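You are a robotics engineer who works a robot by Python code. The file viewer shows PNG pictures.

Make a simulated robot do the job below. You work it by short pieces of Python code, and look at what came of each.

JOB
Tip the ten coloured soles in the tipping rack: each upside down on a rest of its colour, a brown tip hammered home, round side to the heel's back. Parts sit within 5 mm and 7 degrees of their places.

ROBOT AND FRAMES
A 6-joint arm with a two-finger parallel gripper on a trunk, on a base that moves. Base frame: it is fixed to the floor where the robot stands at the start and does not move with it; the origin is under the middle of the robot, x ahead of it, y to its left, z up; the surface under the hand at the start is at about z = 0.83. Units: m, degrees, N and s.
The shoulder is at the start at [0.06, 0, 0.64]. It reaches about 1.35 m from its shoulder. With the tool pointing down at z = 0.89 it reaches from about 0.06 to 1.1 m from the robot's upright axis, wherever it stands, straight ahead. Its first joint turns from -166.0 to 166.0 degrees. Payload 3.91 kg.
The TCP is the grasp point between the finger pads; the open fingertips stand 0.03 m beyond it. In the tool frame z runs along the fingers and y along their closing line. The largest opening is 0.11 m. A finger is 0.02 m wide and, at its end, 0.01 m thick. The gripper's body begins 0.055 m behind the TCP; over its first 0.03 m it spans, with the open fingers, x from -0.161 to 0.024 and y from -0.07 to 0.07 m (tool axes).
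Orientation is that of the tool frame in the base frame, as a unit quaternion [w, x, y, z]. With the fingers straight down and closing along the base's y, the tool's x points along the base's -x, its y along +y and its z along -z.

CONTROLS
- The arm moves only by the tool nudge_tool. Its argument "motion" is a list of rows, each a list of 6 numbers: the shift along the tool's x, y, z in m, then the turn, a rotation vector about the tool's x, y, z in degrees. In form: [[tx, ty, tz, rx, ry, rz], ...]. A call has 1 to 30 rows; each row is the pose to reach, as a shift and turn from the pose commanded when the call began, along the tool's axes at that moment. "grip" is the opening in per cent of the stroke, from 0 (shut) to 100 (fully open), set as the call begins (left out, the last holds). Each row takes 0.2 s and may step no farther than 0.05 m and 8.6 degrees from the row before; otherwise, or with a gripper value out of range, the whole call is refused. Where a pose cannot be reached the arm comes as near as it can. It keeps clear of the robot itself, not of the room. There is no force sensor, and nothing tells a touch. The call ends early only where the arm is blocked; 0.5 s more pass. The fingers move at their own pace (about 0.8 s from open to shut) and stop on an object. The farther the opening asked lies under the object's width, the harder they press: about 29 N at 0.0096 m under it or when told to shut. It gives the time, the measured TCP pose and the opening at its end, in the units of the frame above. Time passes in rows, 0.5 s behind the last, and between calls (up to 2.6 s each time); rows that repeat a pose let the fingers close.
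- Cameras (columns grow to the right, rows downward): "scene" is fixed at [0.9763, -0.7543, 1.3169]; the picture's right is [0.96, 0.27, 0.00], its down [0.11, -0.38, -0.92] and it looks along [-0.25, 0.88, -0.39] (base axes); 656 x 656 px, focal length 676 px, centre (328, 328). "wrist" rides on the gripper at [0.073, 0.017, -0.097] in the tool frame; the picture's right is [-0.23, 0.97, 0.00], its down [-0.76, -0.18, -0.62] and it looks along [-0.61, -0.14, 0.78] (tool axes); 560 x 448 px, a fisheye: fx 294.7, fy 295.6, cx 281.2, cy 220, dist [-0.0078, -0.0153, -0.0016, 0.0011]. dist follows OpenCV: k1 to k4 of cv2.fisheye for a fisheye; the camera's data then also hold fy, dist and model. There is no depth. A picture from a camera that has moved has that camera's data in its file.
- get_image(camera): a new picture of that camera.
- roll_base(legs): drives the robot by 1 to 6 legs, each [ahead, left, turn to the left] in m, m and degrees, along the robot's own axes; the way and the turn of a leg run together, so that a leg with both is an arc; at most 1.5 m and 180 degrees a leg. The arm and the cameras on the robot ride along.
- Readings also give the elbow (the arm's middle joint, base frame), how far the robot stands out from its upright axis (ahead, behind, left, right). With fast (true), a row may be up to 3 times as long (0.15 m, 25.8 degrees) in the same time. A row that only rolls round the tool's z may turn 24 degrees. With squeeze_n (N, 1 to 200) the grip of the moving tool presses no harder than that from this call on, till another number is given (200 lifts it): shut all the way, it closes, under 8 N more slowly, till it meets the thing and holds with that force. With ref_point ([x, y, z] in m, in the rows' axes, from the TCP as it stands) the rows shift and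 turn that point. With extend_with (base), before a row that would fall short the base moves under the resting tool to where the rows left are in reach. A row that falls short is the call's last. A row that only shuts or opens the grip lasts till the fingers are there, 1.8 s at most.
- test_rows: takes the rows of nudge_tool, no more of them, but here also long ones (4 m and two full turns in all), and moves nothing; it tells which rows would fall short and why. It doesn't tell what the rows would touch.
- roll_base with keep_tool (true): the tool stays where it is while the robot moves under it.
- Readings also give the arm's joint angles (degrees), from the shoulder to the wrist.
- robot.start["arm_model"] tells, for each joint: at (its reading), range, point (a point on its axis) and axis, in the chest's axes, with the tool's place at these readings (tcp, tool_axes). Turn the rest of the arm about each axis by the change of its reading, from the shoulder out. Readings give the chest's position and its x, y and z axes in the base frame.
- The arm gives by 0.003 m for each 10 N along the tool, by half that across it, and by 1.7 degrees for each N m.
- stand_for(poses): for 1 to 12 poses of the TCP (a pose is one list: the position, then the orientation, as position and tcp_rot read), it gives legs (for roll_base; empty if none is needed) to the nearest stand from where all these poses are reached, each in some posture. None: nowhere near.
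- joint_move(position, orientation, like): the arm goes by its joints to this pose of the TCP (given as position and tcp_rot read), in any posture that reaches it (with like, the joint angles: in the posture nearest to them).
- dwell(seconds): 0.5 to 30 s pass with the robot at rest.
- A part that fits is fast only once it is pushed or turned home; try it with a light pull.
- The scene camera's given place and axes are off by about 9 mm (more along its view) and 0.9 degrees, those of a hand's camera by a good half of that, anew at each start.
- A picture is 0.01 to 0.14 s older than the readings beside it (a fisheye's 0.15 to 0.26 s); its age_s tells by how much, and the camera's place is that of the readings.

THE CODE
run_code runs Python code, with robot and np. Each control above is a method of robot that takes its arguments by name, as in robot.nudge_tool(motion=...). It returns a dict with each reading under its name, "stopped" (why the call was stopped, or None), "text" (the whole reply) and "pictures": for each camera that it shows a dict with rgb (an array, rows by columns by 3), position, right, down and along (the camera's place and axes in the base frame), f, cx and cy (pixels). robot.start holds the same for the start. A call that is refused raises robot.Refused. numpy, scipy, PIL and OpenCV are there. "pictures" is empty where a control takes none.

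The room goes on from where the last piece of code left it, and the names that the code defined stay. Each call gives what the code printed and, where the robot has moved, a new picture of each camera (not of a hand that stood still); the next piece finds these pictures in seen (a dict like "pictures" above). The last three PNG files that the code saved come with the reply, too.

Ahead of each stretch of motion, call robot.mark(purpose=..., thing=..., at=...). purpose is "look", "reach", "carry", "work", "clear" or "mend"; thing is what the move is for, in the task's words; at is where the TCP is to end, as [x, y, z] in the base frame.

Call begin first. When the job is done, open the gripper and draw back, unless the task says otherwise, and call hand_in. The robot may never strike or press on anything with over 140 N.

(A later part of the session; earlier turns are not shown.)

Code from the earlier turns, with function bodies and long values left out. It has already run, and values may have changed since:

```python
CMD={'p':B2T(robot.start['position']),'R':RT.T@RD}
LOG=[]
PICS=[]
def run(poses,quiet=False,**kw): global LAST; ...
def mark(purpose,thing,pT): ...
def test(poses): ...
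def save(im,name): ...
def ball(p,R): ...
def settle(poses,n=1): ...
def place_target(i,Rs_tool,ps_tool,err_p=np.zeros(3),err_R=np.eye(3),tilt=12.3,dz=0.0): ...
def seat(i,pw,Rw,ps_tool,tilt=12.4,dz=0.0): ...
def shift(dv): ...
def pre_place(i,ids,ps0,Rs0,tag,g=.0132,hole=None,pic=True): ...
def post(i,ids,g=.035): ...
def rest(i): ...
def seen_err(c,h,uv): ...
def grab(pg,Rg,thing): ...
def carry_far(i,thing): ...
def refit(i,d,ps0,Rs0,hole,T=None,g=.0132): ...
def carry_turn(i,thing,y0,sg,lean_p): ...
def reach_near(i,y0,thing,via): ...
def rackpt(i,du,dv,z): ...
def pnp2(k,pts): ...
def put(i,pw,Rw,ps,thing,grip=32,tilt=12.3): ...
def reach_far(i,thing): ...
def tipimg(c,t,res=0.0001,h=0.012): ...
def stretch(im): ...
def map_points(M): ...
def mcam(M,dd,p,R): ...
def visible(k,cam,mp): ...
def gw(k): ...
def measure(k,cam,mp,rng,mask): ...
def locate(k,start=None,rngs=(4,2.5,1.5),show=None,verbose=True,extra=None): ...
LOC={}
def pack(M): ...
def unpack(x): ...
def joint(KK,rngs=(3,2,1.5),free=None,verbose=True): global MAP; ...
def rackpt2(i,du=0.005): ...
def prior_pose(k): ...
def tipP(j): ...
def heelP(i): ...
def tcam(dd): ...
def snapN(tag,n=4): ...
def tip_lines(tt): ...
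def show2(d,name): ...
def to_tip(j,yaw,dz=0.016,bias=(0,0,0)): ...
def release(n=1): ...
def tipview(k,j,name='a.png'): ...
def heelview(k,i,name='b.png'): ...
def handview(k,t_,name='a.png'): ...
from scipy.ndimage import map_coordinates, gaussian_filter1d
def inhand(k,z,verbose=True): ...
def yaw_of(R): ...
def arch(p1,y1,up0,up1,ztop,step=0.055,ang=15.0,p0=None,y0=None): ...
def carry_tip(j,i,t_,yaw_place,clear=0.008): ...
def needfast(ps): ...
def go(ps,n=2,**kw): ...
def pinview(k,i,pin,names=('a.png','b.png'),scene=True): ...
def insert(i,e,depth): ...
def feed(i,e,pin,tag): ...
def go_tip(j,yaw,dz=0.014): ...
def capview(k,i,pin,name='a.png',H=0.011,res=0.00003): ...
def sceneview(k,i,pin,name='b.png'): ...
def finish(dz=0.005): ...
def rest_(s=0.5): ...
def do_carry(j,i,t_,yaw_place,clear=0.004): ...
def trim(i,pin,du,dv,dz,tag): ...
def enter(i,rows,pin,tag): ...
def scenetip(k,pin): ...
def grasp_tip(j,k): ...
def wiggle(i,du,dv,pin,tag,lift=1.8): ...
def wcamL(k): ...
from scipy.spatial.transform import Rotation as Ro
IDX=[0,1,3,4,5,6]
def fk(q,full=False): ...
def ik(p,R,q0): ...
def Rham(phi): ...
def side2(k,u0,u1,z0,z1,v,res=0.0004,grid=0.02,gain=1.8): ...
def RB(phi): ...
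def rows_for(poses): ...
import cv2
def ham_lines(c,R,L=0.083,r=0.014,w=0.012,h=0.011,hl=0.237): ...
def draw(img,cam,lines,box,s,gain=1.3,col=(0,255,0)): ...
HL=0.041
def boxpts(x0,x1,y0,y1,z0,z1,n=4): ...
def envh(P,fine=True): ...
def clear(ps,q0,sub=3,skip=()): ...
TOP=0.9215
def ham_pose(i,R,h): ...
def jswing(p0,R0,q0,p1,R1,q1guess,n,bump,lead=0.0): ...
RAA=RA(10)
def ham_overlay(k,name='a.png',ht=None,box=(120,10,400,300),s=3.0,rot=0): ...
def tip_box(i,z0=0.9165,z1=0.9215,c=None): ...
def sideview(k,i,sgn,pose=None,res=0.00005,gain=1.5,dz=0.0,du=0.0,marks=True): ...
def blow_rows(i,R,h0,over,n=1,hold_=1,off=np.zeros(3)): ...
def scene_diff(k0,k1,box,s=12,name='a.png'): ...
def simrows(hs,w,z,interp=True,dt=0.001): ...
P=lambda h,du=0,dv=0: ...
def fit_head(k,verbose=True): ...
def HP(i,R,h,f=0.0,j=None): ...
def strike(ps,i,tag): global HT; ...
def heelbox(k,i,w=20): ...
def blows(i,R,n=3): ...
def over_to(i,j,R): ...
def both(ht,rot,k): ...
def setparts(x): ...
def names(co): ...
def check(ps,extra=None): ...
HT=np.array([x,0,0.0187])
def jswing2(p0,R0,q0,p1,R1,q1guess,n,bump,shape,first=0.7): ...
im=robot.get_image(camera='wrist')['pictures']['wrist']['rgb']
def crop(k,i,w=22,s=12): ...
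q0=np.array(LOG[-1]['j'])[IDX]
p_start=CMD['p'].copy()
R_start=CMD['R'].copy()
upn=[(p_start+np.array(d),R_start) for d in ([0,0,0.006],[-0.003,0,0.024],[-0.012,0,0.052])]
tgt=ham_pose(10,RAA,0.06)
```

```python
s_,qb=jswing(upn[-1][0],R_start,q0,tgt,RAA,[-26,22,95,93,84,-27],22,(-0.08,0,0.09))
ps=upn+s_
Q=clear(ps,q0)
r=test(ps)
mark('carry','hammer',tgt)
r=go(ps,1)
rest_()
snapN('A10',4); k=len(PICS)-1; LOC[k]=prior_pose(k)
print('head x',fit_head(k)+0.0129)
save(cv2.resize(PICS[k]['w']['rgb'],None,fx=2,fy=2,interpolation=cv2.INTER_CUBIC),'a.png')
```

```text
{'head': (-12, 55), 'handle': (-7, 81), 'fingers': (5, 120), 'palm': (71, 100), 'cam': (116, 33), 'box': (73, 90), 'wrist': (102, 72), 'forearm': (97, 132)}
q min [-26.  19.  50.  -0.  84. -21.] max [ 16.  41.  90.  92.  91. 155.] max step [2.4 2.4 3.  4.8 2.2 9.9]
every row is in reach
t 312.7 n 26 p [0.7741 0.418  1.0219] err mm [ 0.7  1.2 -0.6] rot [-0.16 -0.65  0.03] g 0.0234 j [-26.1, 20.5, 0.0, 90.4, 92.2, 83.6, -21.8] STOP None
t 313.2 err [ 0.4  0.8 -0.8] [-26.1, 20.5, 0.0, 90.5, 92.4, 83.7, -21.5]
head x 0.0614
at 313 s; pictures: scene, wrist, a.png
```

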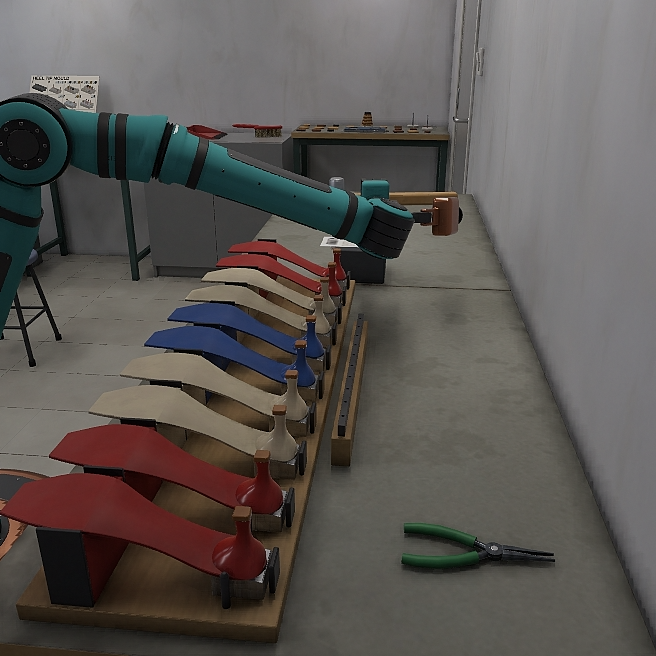

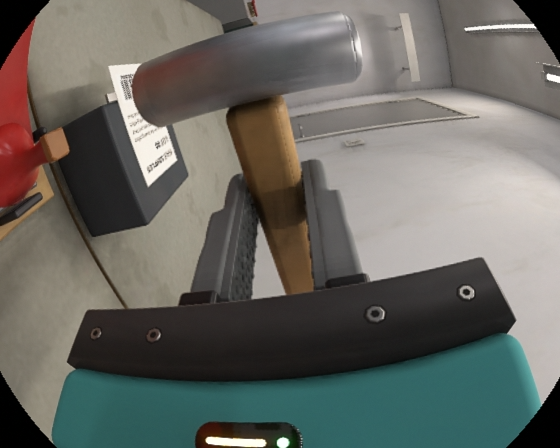

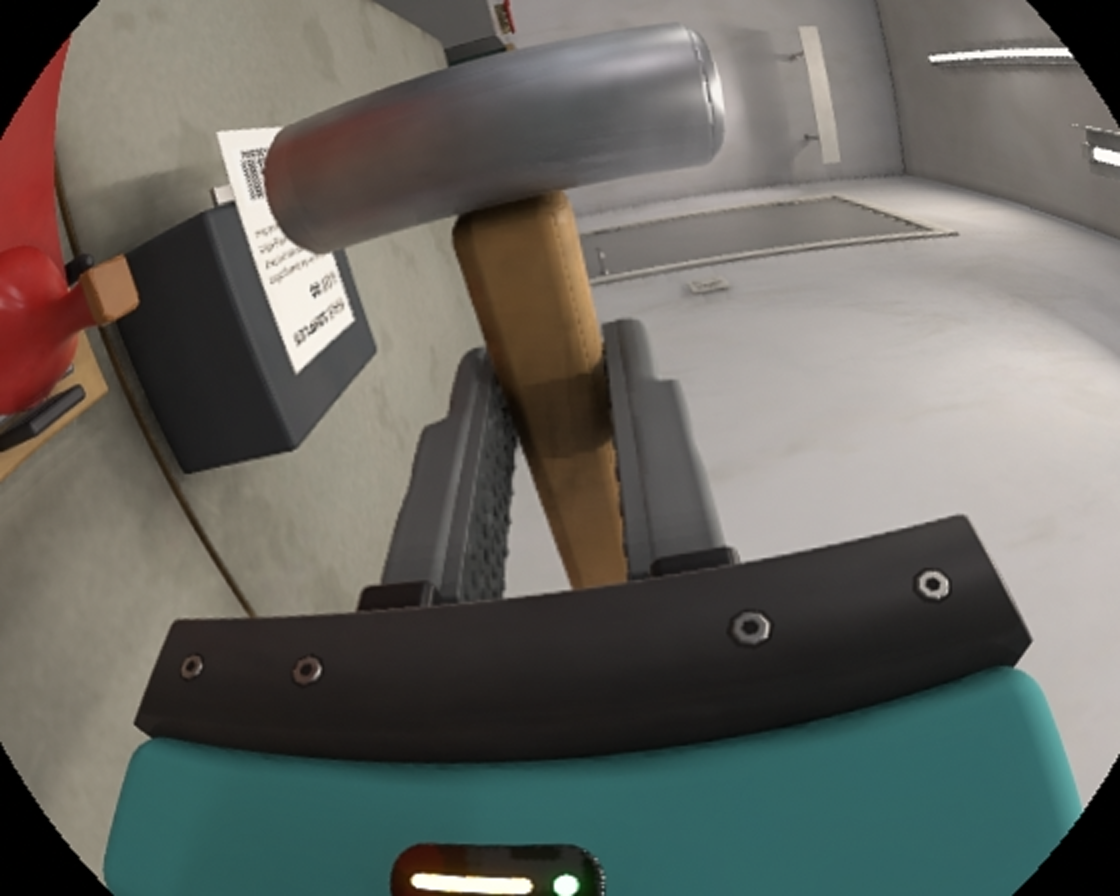

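```python
cands={'std':[131,131,-17,-9,8,75],'V-30':[268,268,119,-30,20,90],'V-35':[263,263,114,-35,60,150],'V-40':[258,258,109,-40,80,180],'V-45':[253,253,104,-45,100,200],'V-25':[273,273,124,-25,0,60],'one-35':[114,114,-35,40,114]}
for n,hs in cands.items():
    print(n,[simrows(hs,w,z) for w,z in [(12,1),(15,1),(20,1),(15,0.7),(20,0.7),(30,0.8),(50,1)]])
k=len(PICS)-1
try:
    o=ham_overlay(k)
    if o is not None: save(o,'a.png')
except Exception as e: print(e)
save(sideview(k,10,-1),'b.png')
```

```text
std [(np.float64(0.08), 3), (np.float64(0.14), 6), (np.float64(0.21), 9), (np.float64(0.38), 17), (np.float64(0.47), 17), (np.float64(0.49), 15), (np.float64(0.55), 14)]
V-30 [(0, -11), (0, -3), (np.float64(0.24), 5), (np.float64(0.48), 17), (np.float64(0.6), 20), (np.float64(0.68), 20), (np.float64(0.74), 20)]
V-35 [(0, -20), (0, -9), (np.float64(0.17), 2), (np.float64(0.48), 14), (np.float64(0.63), 19), (np.float64(0.72), 20), (np.float64(0.74), 22)]
V-40 [(0, -20), (0, -8), (np.float64(0.25), 4), (np.float64(0.53), 16), (np.float64(0.68), 22), (np.float64(0.74), 24), (np.float64(0.74), 25)]
V-45 [(0, -19), (0, -7), (np.float64(0.36), 6), (np.float64(0.59), 18), (np.float64(0.72), 25), (np.float64(0.74), 27), (np.float64(0.74), 29)]
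V-25 [(0, -4), (np.float64(0.11), 3), (np.float64(0.25), 8), (np.float64(0.46), 19), (np.float64(0.55), 20), (np.float64(0.62), 19), (np.float64(0.71), 18)]
one-35 [(0, -11), (0, -3), (np.float64(0.27), 6), (np.float64(0.47), 15), (np.float64(0.65), 21), (np.float64(0.73), 22), (np.float64(0.74), 23)]
at 313 s; pictures: a.png, b.png
```

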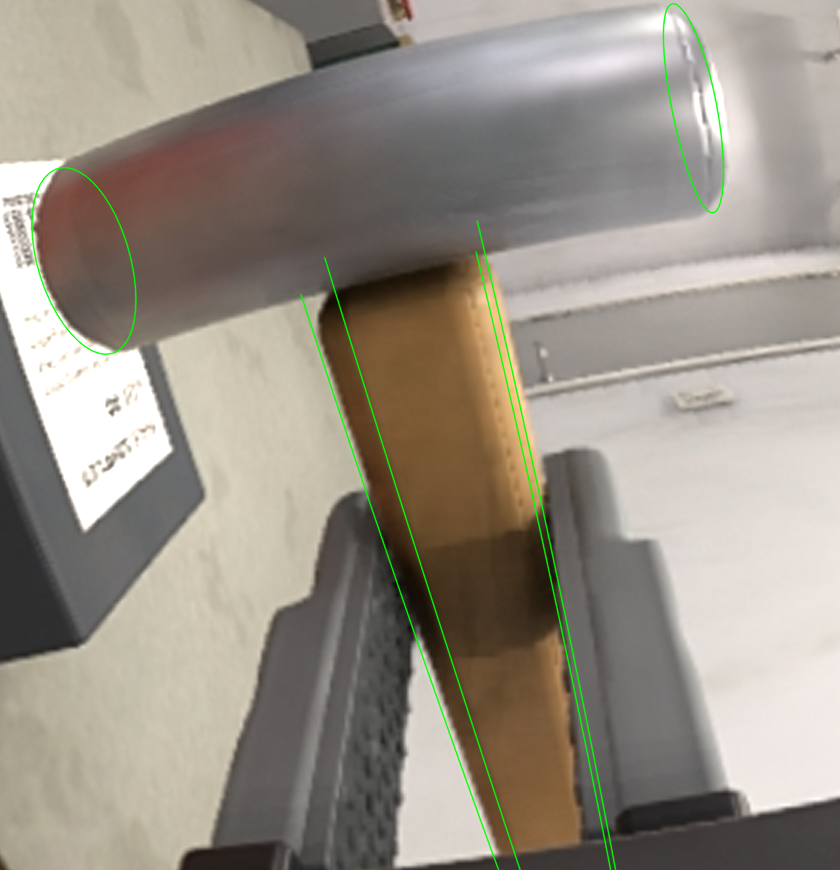

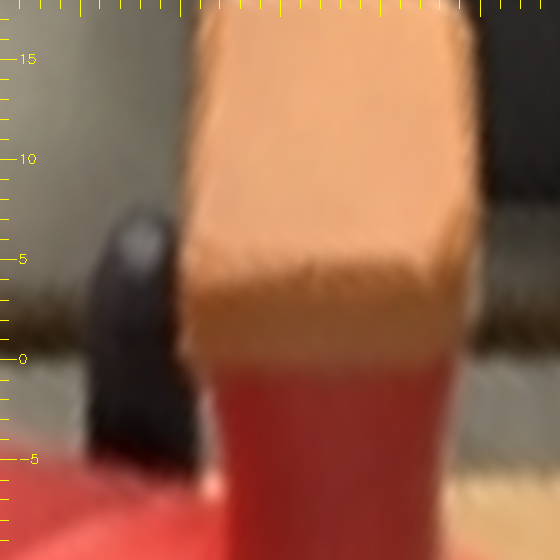

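```python
a=PICS[112]; b=PICS[113]
save(np.hstack([a['w']['rgb'],b['w']['rgb']]),'a.png')
A=a['s']['rgb'][150:520,100:560]; B=b['s']['rgb'][150:520,100:560]
save(cv2.resize(np.hstack([A,B]),None,fx=2,fy=2,interpolation=cv2.INTER_CUBIC),'b.png')
```

```text
at 313 s; pictures: a.png, b.png
```

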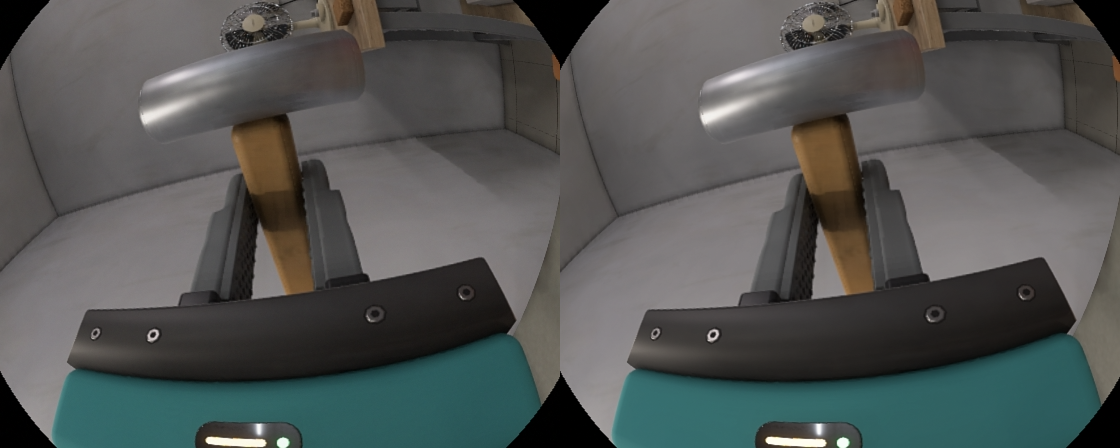

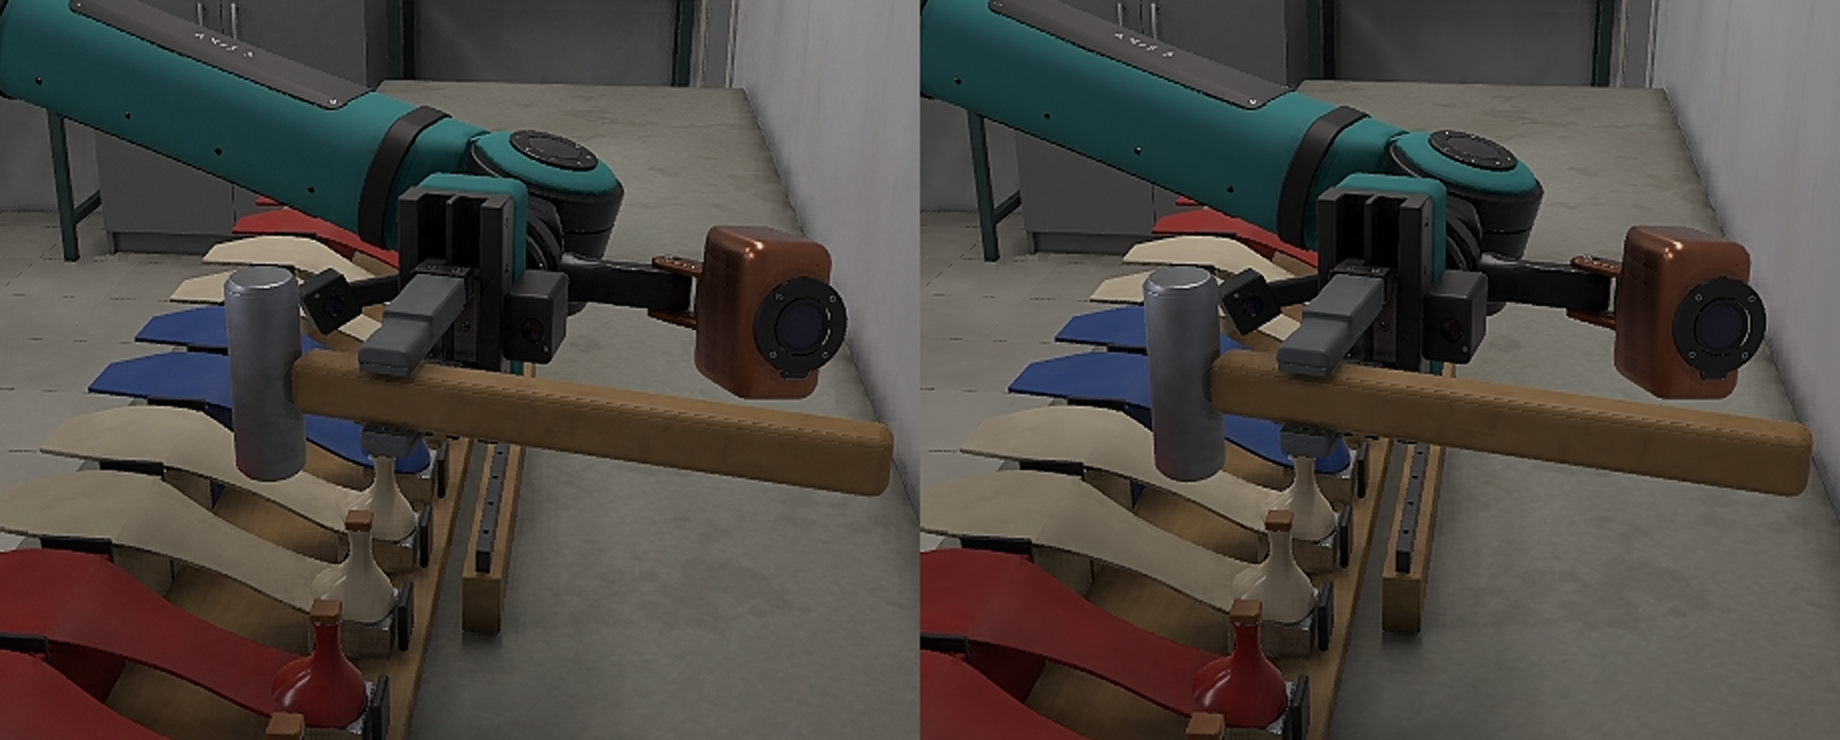

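```python
def FP(i,R,h,roll=0.0,f=0.0,j=None,du=0.0):
    p,_=HP(i,R,h,f,j); s=-np.sign(R[2,1])
    return (p+np.array([du,0,0]),R@Ro.from_euler('z',s*roll,degrees=True).as_matrix())
def fblow(i,R,lo=-0.024):
    return [FP(i,R,lo+0.149,-21),FP(i,R,lo,4),FP(i,R,-0.004,0)]
ps=[FP(10,RAA,0.10,-12),FP(10,RAA,0.125,-21)]+fblow(10,RAA)+[FP(10,RAA,0.012),FP(10,RAA,0.03)]
for p,R in ps: print(np.round(p,3), 'face h',round(((p+R@(HT+[0,-HL,0]))[2]-TOP)*1e3,1))
Q=check(ps)
k0,k,r=strike(ps,10,'A10a')
rest_()
snapN('A10b',6); k=len(PICS)-1; LOC[k]=prior_pose(k)
ham_overlay(k)
save(np.hstack([sideview(k0,10,-1),sideview(k,10,-1)]),'b.png')
```

```text
[0.773 0.417 1.062] face h 113.7
[0.773 0.417 1.088] face h 149.7
[0.773 0.417 1.088] face h 149.7
[0.773 0.417 0.938] face h -28.2
[0.773 0.417 0.958] face h -4.0
[0.773 0.417 0.974] face h 12.0
[0.773 0.417 0.992] face h 30.0
{'fingers': (87, 273), 'palm': (59, 224), 'cam': (30, 317), 'box': (69, 109), 'wrist': (18, 208), 'forearm': (37, 265)}
q min [-26.  19.  85.  92.  83. -33.] max [-26.  24.  95.  93.  84.   6.] max step [ 0.1  4.3  9.9  1.6  0.6 39.2]
t 316.1 n 7 p [0.7709 0.4163 0.9899] err mm [-2.5 -0.5 -2.6] rot [ 0.   -0.    0.03] g 0.0234 j [-26.0, 21.2, 0.0, 93.0, 92.7, 84.0, -24.5] STOP None
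None
head x 63.2
t 316.7 err [-2.5 -0.5 -2.6] [-26.0, 21.2, 0.0, 93.0, 92.7, 84.0, -24.5]
at 317 s; pictures: scene, wrist, a.png, b.png
```

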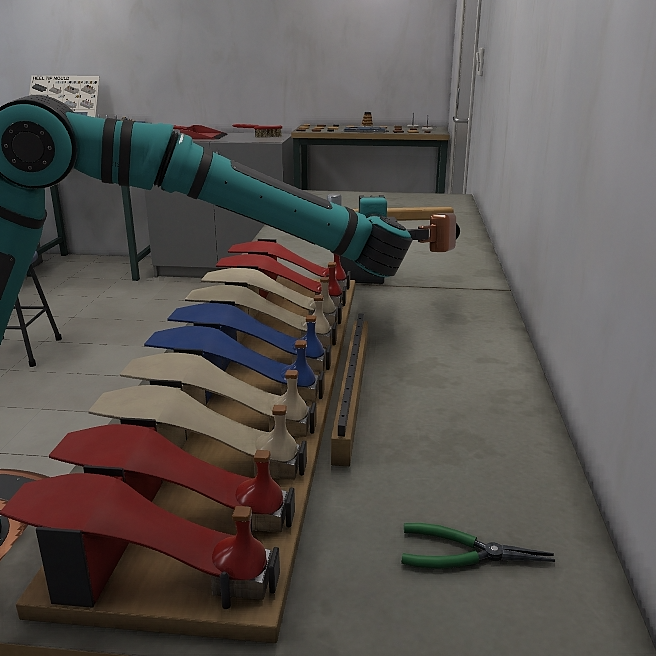

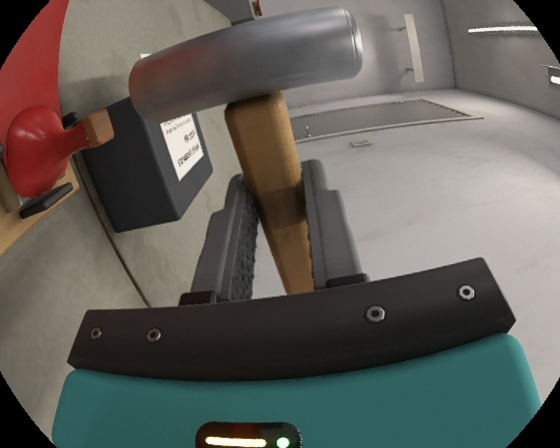

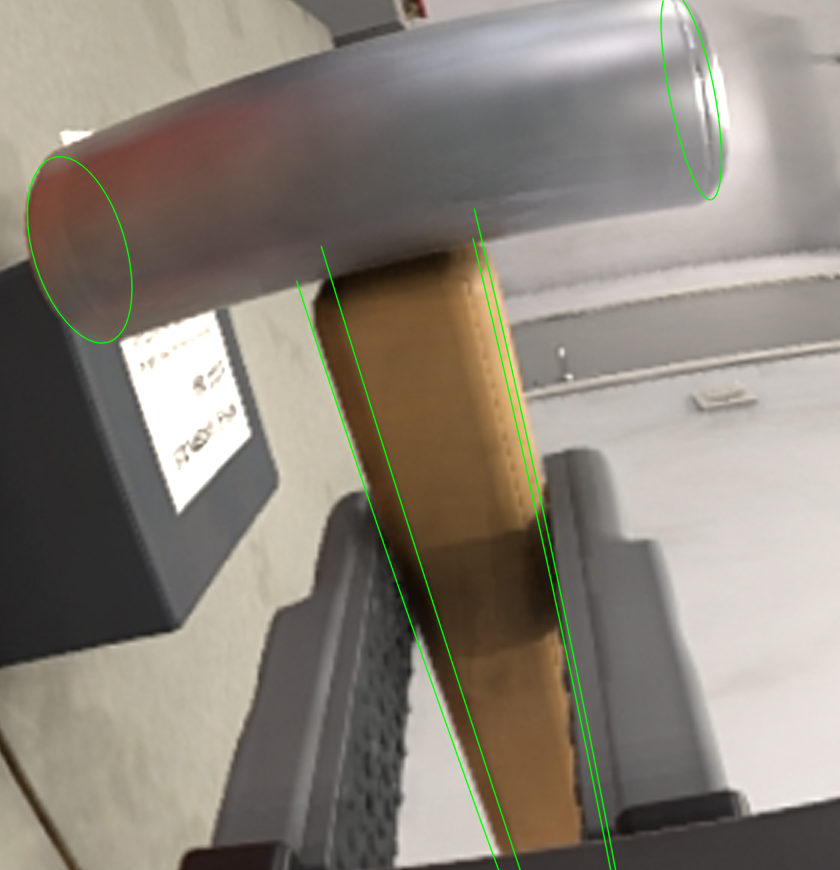

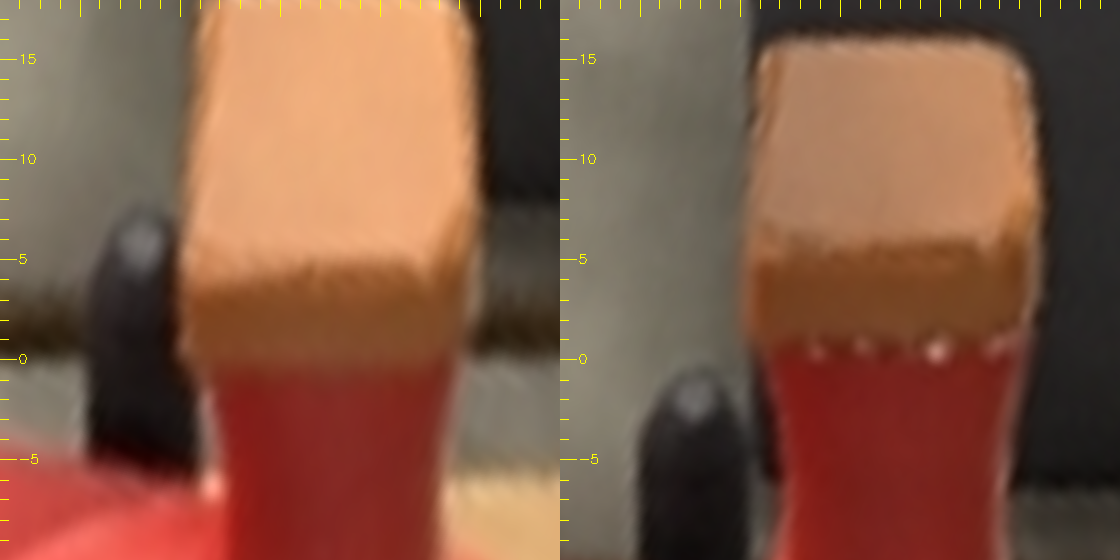

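```python
print(r['text'])
print(robot.start['arm_model'])
print([k for k in robot.start.keys()])
print(robot.start.get('text'))
t=robot.test_rows(motion=rows_for([FP(10,RAA,0.125,-21),FP(10,RAA,-0.024,4)])); print(t)
```

```text
time_s: 316.1
position: [0.693, 0.536, 0.9899]
tcp_rot: [-0.119, -0.119, 0.697, 0.697]
grip_width: 0.0234
joint angles: [-26.0, 21.2, 0.0, 93.0, 92.7, 84.0, -24.5]
elbow: [0.2893, 0.111, 1.1768]
joints allow a turn about the tool's z of: [190.0, -140.0]
robot x, y, heading: [0.0013, -0.0011, 0.1]
stands out: [0.874, 0.305, 0.567, 0.305]
chest position: [0.0633, 0.0018, 0.6399]
chest axes: [[1.0, 0.0, -0.0046], [0.0, 1.0, -0.002], [0.0046, 0.002, 1.0]]
{'at': [-47.62, -3.84, 0.0, 89.91, -0.02, 93.87, 47.62], 'range': [[-164.0, 164.0], [-84.0, 118.0], [0.0, 0.0], [2.0, 147.0], [-164.0, 164.0], [-115.0, 115.0], [-172.0, 172.0]], 'point': [[-0.001, -0.0006, -0.1493], [-0.0014, -0.0008, 0.0006], [-0.0098, -0.0098, 0.1781], [0.0017, 0.0032, 0.5952], [0.1172, 0.1298, 0.6538], [0.3674, 0.404, 0.6802], [0.3676, 0.4041, 0.6102]], 'axis': [[0.0021, 0.0013, -1.0], [-0.7387, 0.6741, -0.0007], [0.0, 0.0, 0.0], [-0.7387, 0.6741, -0.0007], [0.6723, 0.7368, 0.071], [-0.7386, 0.6741, -0.0011], [0.0032, 0.0019, -1.0]], 'slides': [False, False, False, False, False, False, False], 'tcp': [0.368, 0.4043, 0.4752], 'tool_axes': [[-1.0, 0.0001, -0.0032], [0.0001, 1.0, 0.0019], [0.0032, 0.0019, -1.0]]}
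['stopped', 'text', 'time_s', 'position', 'tcp_rot', 'grip_width', 'joint angles', 'elbow', 'robot x, y, heading', 'stands out', 'chest position', 'chest axes', 'pictures', 'arm_model']
time_s: 0.0
position: [0.4332, 0.408, 1.112]
tcp_rot: [-0.001, 0.001, 1.0, 0.0]
grip_width: 0.1102
joint angles: [-47.6, -3.8, 0.0, 89.9, 0.0, 93.9, 47.6]
elbow: [0.0627, 0.0056, 1.2355]
robot x, y, heading: [0.0013, -0.0011, 0.1]
stands out: [0.596, 0.305, 0.477, 0.305]
chest position: [0.0626, -0.0003, 0.6394]
chest axes: [[1.0, 0.0, -0.0021], [0.0, 1.0, -0.0013], [0.0021, 0.0013, 1.0]]
{'stopped': None, 'text': 'every row is in reach', 'every row is in reach': '', 'pictures': {}}
at 317 s; pictures: scene, wrist
```

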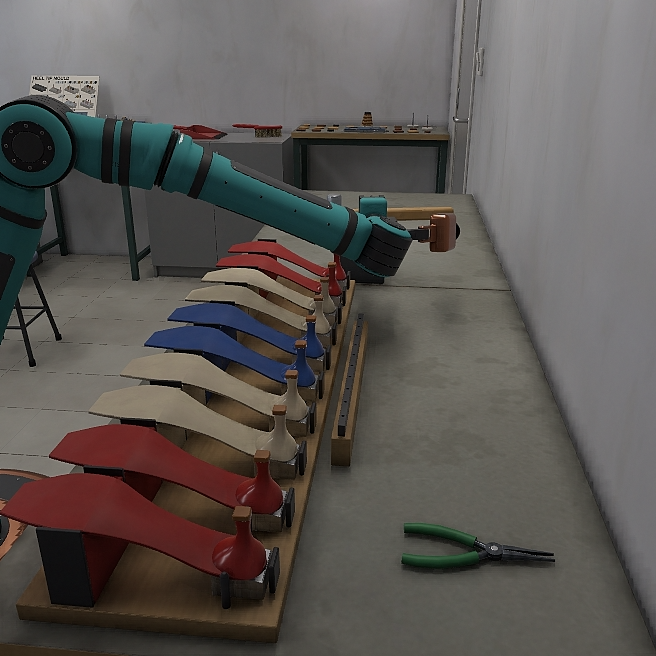

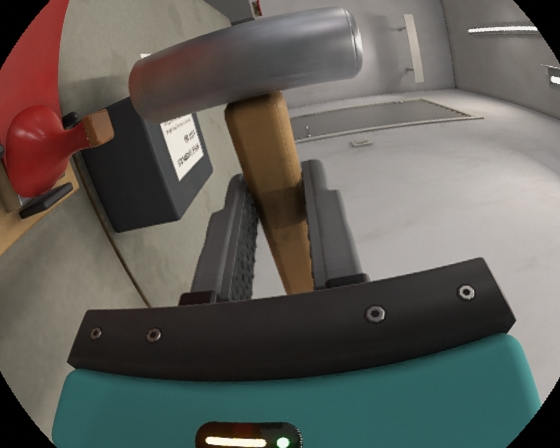

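```python
def vblows(i,R,n=3,lo=-0.027):
    ps=[]; top=lo+0.1495
    for b in range(n):
        if b: ps+=[HP(i,R,0.07),HP(i,R,top)]
        ps+=[HP(i,R,top),HP(i,R,lo),HP(i,R,-0.008),HP(i,R,0.008)]
    return ps
ps=[HP(10,RAA,0.085),HP(10,RAA,0.1225)]+vblows(10,RAA,3)
Q=check(ps)
t0=LOG[-1]['t']
k0,k,r=strike(ps,10,'A10c'); print('extra',r['time_s']-t0-0.5-0.2*len(ps))
rest_()
snapN('A10d',8); k=len(PICS)-1; LOC[k]=prior_pose(k)
ham_overlay(k)
save(np.hstack([sideview(k0,10,-1),sideview(k,10,-1)]),'b.png')
```

```text
{'fingers': (85, 281), 'palm': (58, 239), 'cam': (33, 334), 'box': (60, 113), 'wrist': (15, 206), 'forearm': (34, 263)}
q min [-26.  20.  85.  92.  83. -29.] max [-26.  24.  95.  93.  84. -15.] max step [ 0.2  4.3  9.9  1.6  0.6 14.3]
t 320.8 n 18 p [0.7737 0.4175 0.9717] err mm [-1.4  0.5  1.2] rot [0.16 0.   0.03] g 0.0234 j [-26.1, 22.1, 0.0, 93.7, 92.9, 84.0, -26.2] STOP None
None
head x 66.4
extra 2.2648549702353193e-14
t 321.3 err [-1.   0.1  1.6] [-26.1, 22.1, 0.0, 93.6, 92.8, 83.9, -26.3]
at 321 s; pictures: scene, wrist, a.png, b.png
```

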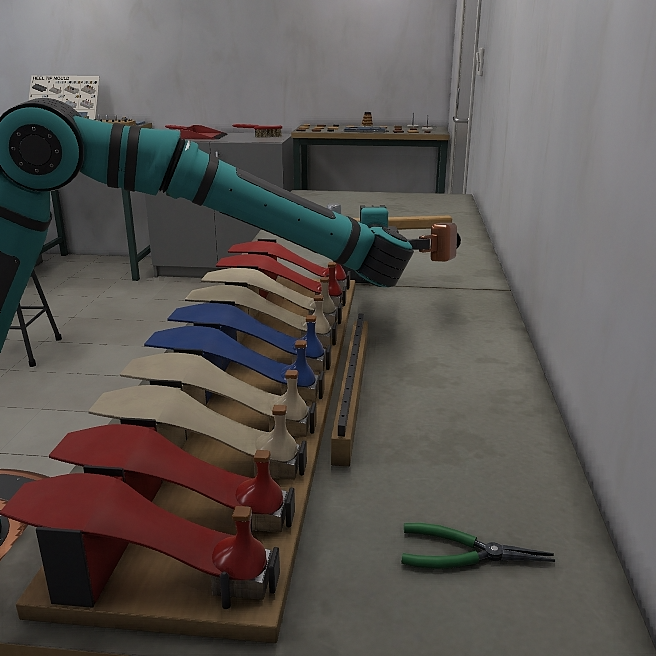

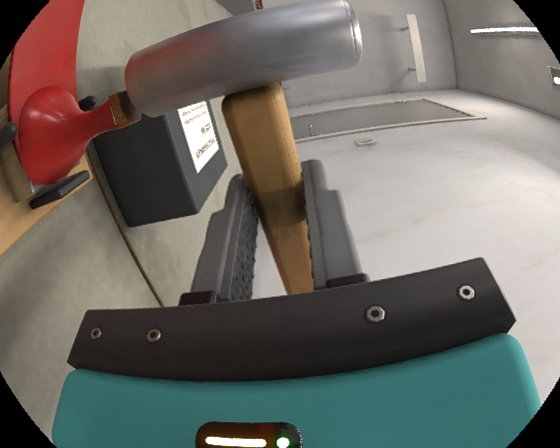

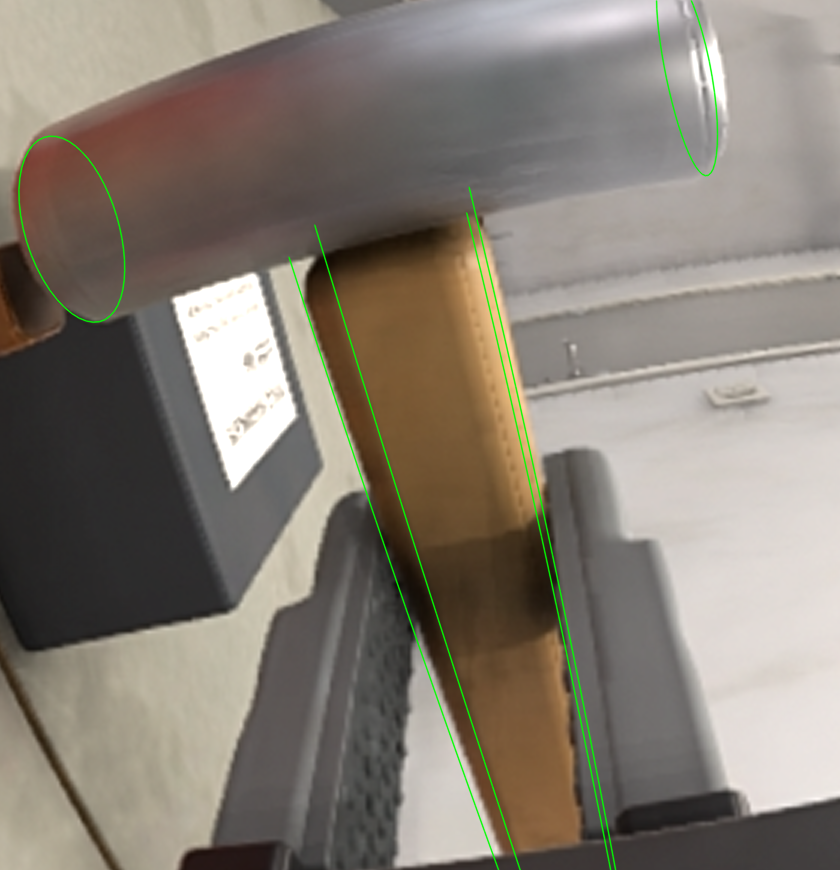

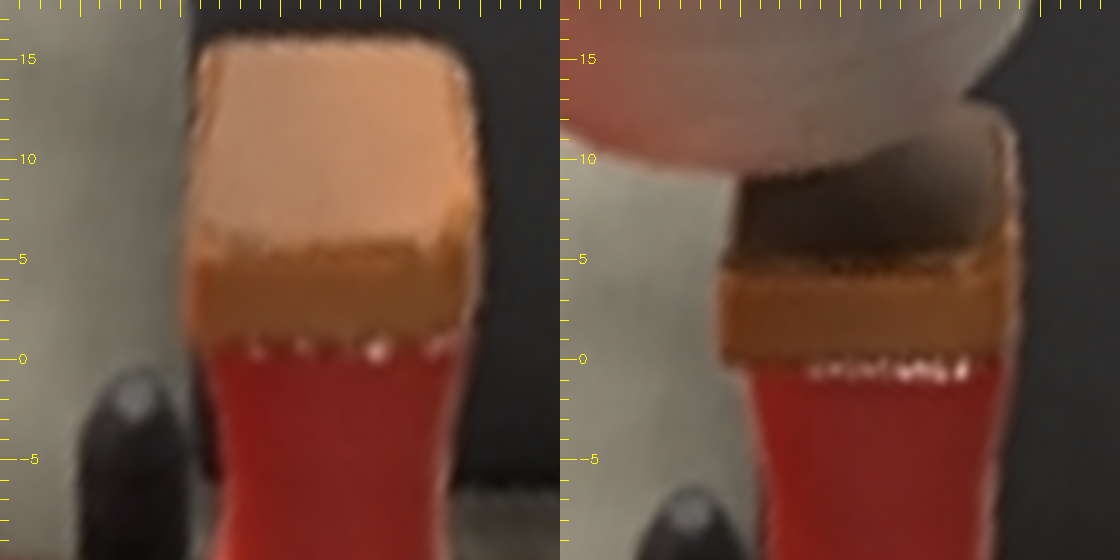

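```python
kA=len(PICS)-1
p0=CMD['p'].copy(); base=ham_pose(10,RAA,0)
ps=[(np.array([p0[0],p0[1],base[2]+0.001]),RAA),(np.array([p0[0],p0[1],base[2]-0.003]),RAA),
    (np.array([p0[0]+0.003,p0[1],base[2]-0.003]),RAA),(np.array([p0[0]+0.006,p0[1],base[2]-0.003]),RAA),
    (np.array([p0[0]+0.006,p0[1],base[2]+0.002]),RAA),(np.array([p0[0]+0.004,p0[1],base[2]+0.010]),RAA)]
mark('work','brown tip',ps[-1][0])
r=run(ps); rest_()
snapN('A10e',8); k=len(PICS)-1; LOC[k]=prior_pose(k)
def edges(k,i,sgn):
    im=sideview(k,i,sgn,marks=False,gain=1.0).astype(float)
    out={}
    for name,(z0,z1) in dict(tip=(1.2,3.4),heel=(-4.5,-2.0)).items():
        rows=im[int((18-z1)/0.05):int((18-z0)/0.05)].mean(0)
        f=rows[:,0]-rows[:,2]
        g=gaussian_filter1d(f,5,order=1)
        out[name]=(np.argmax(g)*0.05-14,np.argmin(g)*0.05-14)
    t,h=out['tip'],out['heel']
    print(k,'tip',np.round(t,2),'heel',np.round(h,2),'offset L',round(t[0]-h[0],2),'R',round(t[1]-h[1],2),'mean',round((t[0]+t[1]-h[0]-h[1])/2,2))
for kk in (kA-2,kA,k): edges(kk,10,-1)
save(np.hstack([sideview(kA,10,-1),sideview(k,10,-1)]),'b.png')
```

```text
t 323.0 n 6 p [0.7801 0.4186 0.9715] err mm [ 0.9  1.5 -1. ] rot [ 0.   -0.24  0.11] g 0.0234 j [-26.0, 22.5, 0.0, 92.8, 92.7, 84.0, -26.0] STOP None
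t 323.5 err [ 0.8  1.6 -0.8] [-26.0, 22.5, 0.0, 92.8, 92.7, 84.0, -26.0]
132 tip [-4.9  9.7] heel [-3.2  8.6] offset L -1.7 R 1.1 mean -0.3
134 tip [-6.2  8.9] heel [-4.35  8.05] offset L -1.85 R 0.85 mean -0.5
135 tip [-5.35  9.9 ] heel [-3.75  8.85] offset L -1.6 R 1.05 mean -0.27
at 323 s; pictures: scene, wrist, b.png
```

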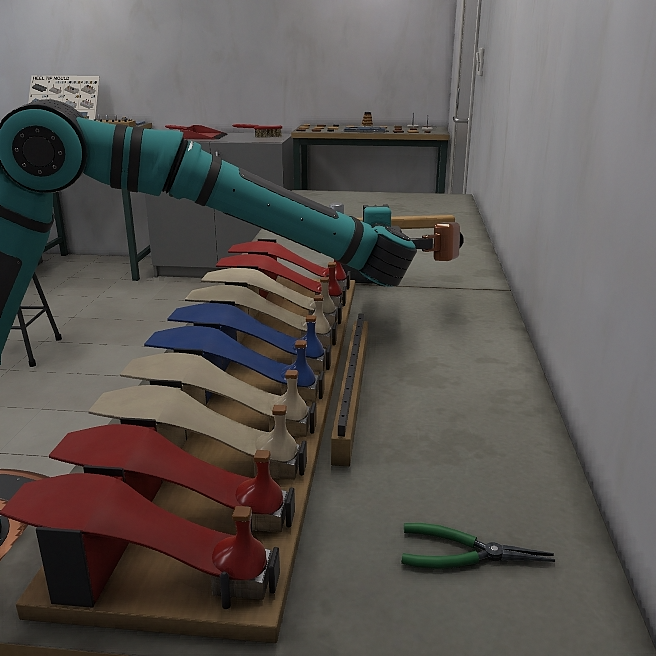

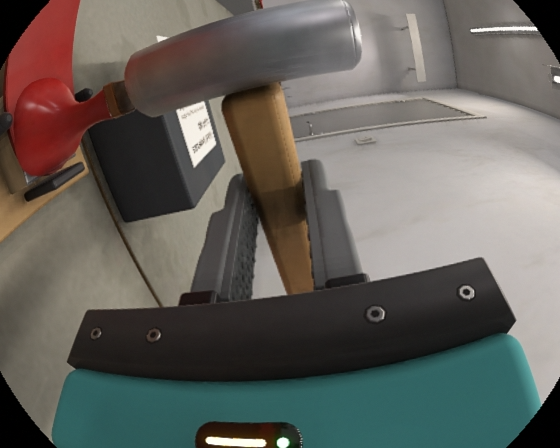

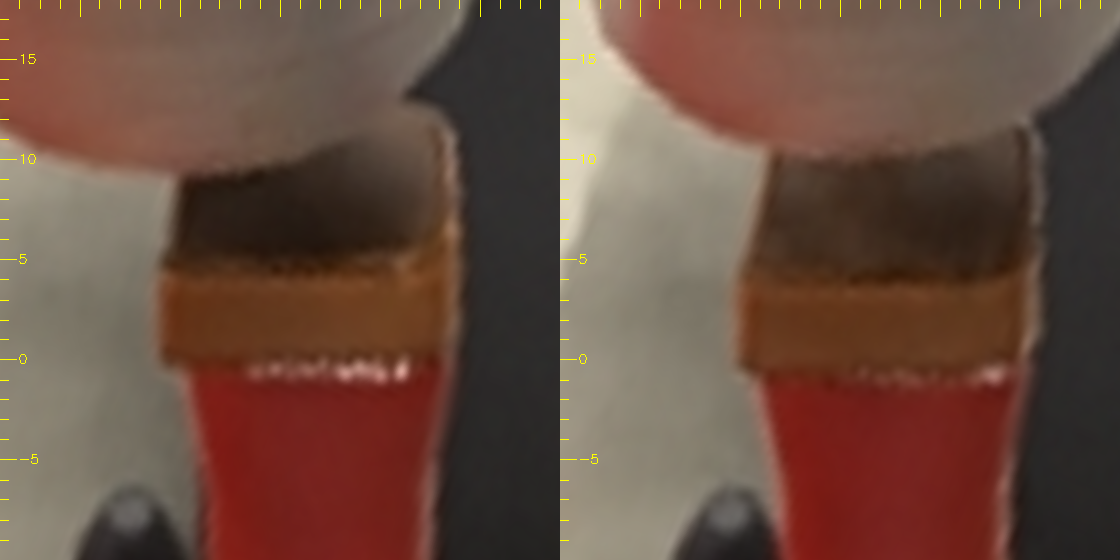

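```python
def pitched(R,deg):
    # tool z dips by deg
    s=np.sign(R[2,1])
    return R@Ro.from_euler('x',s*deg,degrees=True).as_matrix()
RAP=pitched(RAA,3.5); print(RAP[:,2])
DU=0.004
def ham_pose(i,R,h):
    """TCP with the lower face's centre h above the tip's top"""
    c=heelP(i).copy(); c[2]=TOP+h; c[0]+=DU
    down=-np.sign(R[2,1])*np.array([0,1.0,0])
    return c-R@(HT+down*HL)
setparts(HT[0])
sv=dict(CMD); q=np.array(LOG[-1]['j'])[IDX]
for i in (9,8,7,6):
    CMD['p'],CMD['R']=HP(i,RAP,0.12)
    Q=clear([HP(i,RAP,-0.026)],q,sub=2,skip=('head','handle')); q=Q[-1]
CMD.update(sv)
```

```text
[-0.1733  0.983  -0.061 ]
{'fingers': (85, 274), 'palm': (63, 231), 'cam': (41, 326), 'box': (65, 105), 'wrist': (29, 199), 'forearm': (42, 257)}
q min [-20.  22.  96.  87.  88. -28.] max [-20.  22.  96.  87.  88. -28.] max step [6.4 0.2 3.4 5.7 4.  2.4]
{'fingers': (34, 276), 'palm': (7, 233), 'cam': (41, 328), 'box': (65, 107), 'wrist': (29, 201), 'forearm': (42, 259)}
q min [-13.  21.  98.  84.  94. -30.] max [-13.  21.  98.  84.  94. -30.] max step [6.9 1.2 1.8 3.3 5.9 1.1]
{'fingers': (29, 274), 'palm': (7, 232), 'cam': (41, 327), 'box': (65, 106), 'wrist': (29, 200), 'forearm': (42, 258)}
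q min [ -6.  21.  98.  80. 100. -30.] max [ -6.  21.  98.  80. 100. -30.] max step [7.  0.1 0.2 3.5 6.1 0.8]
{'fingers': (29, 274), 'palm': (7, 232), 'cam': (33, 327), 'box': (65, 105), 'wrist': (29, 199), 'forearm': (37, 258)}
q min [  1.  22.  96.  77. 106. -31.] max [  1.  22.  96.  77. 106. -31.] max step [6.7 1.  1.5 3.4 5.9 0.7]
at 323 s; pictures: none, as the robot has not moved
```

```python
def rolled(R,deg):
    s=-np.sign(R[2,1]); return R@Ro.from_euler('z',s*deg,degrees=True).as_matrix()
RAP=rolled(pitched(RAA,4.0),2.0)
LO=-0.024; TP=LO+0.1495
def over2(i,j,R): return [HP(i,R,0.058,0.08,j),HP(i,R,0.106,0.55,j),HP(j,R,TP)]
ps=over2(10,9,RAP)+vblows(9,RAP,3,LO)+over2(9,8,RAP)
Q=check(ps)
t0=LOG[-1]['t']
k0,k,r=strike(ps,9,'A9'); print('extra',round(r['time_s']-t0-0.5-0.2*len(ps),2))
ham_overlay(k,box=(100,0,400,300))
```

```text
{'fingers': (89, 274), 'palm': (67, 231), 'cam': (43, 327), 'box': (73, 105), 'wrist': (36, 200), 'forearm': (47, 259)}
q min [-26.  17.  86.  84.  83. -30.] max [-13.  22.  96.  88.  95. -16.] max step [ 3.2  4.  10.4  4.4  3.4 14.4]
t 328.4 n 22 p [0.7795 0.2393 1.0941] err mm [0.5 3.9 2.6] rot [-0.12 -0.52  0.08] g 0.0234 j [-13.0, 16.2, 0.0, 87.4, 84.3, 95.2, -16.7] STOP None
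None
head x 67.2
extra -0.0
at 328 s; pictures: scene, wrist, a.png
```

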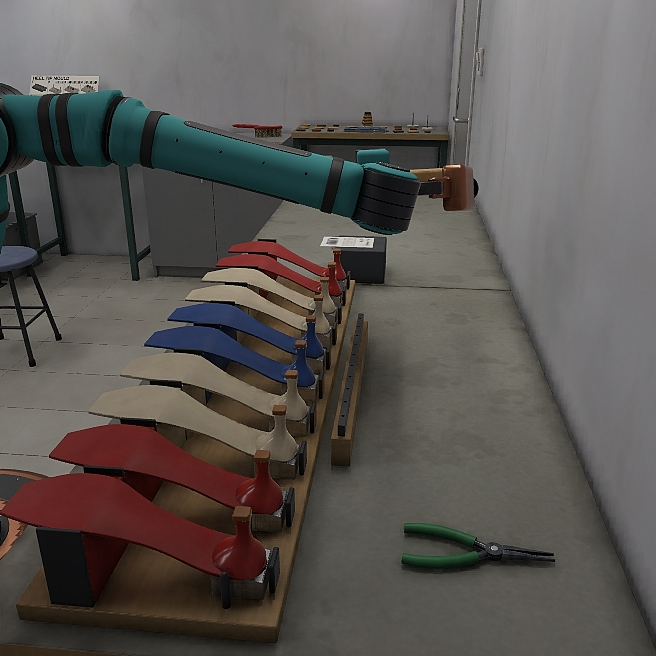

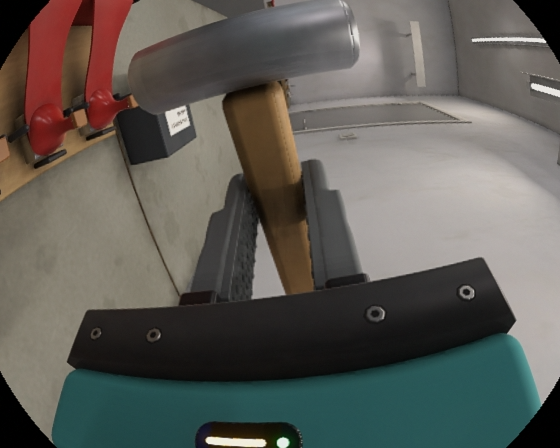

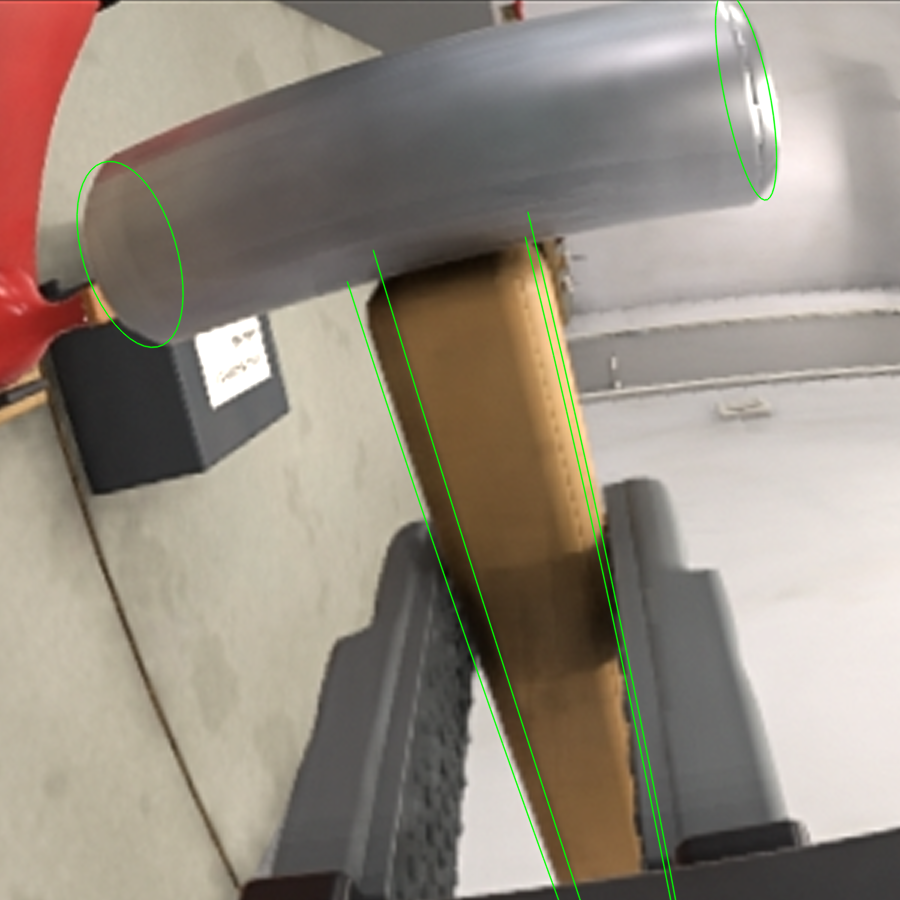

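```python
HT=np.array([HT[0],0,0.0208]); ham_overlay(k,name='b.png',box=(100,0,400,300))
ps=vblows(8,RAP,3,LO)+over2(8,7,RAP)
ps[0]=HP(8,RAP,TP)
Q=check(ps)
t0=LOG[-1]['t']
k0,k,r=strike(ps,8,'A8'); print('extra',round(r['time_s']-t0-0.5-0.2*len(ps),2))
ham_overlay(k,box=(100,0,400,300))
scene_diff(130,k,(290,240,400,470),s=4,name='c.png')
```

```text
{'fingers': (39, 274), 'palm': (11, 230), 'cam': (43, 327), 'box': (73, 104), 'wrist': (36, 200), 'forearm': (48, 260)}
q min [-13.  17.  87.  83.  94. -31.] max [ -6.  21.  98.  84. 102. -17.] max step [ 3.3  4.1 10.4  1.2  3.6 14.4]
t 332.7 n 19 p [0.7818 0.1393 1.0956] err mm [ 0.4 -1.9  3.9] rot [-0.04 -0.36 -0.1 ] g 0.0234 j [-5.4, 16.3, 0.0, 87.1, 82.6, 102.3, -17.3] STOP None
None
head x 68.6
extra 0.0
at 333 s; pictures: scene, wrist, b.png, a.png, c.png
```

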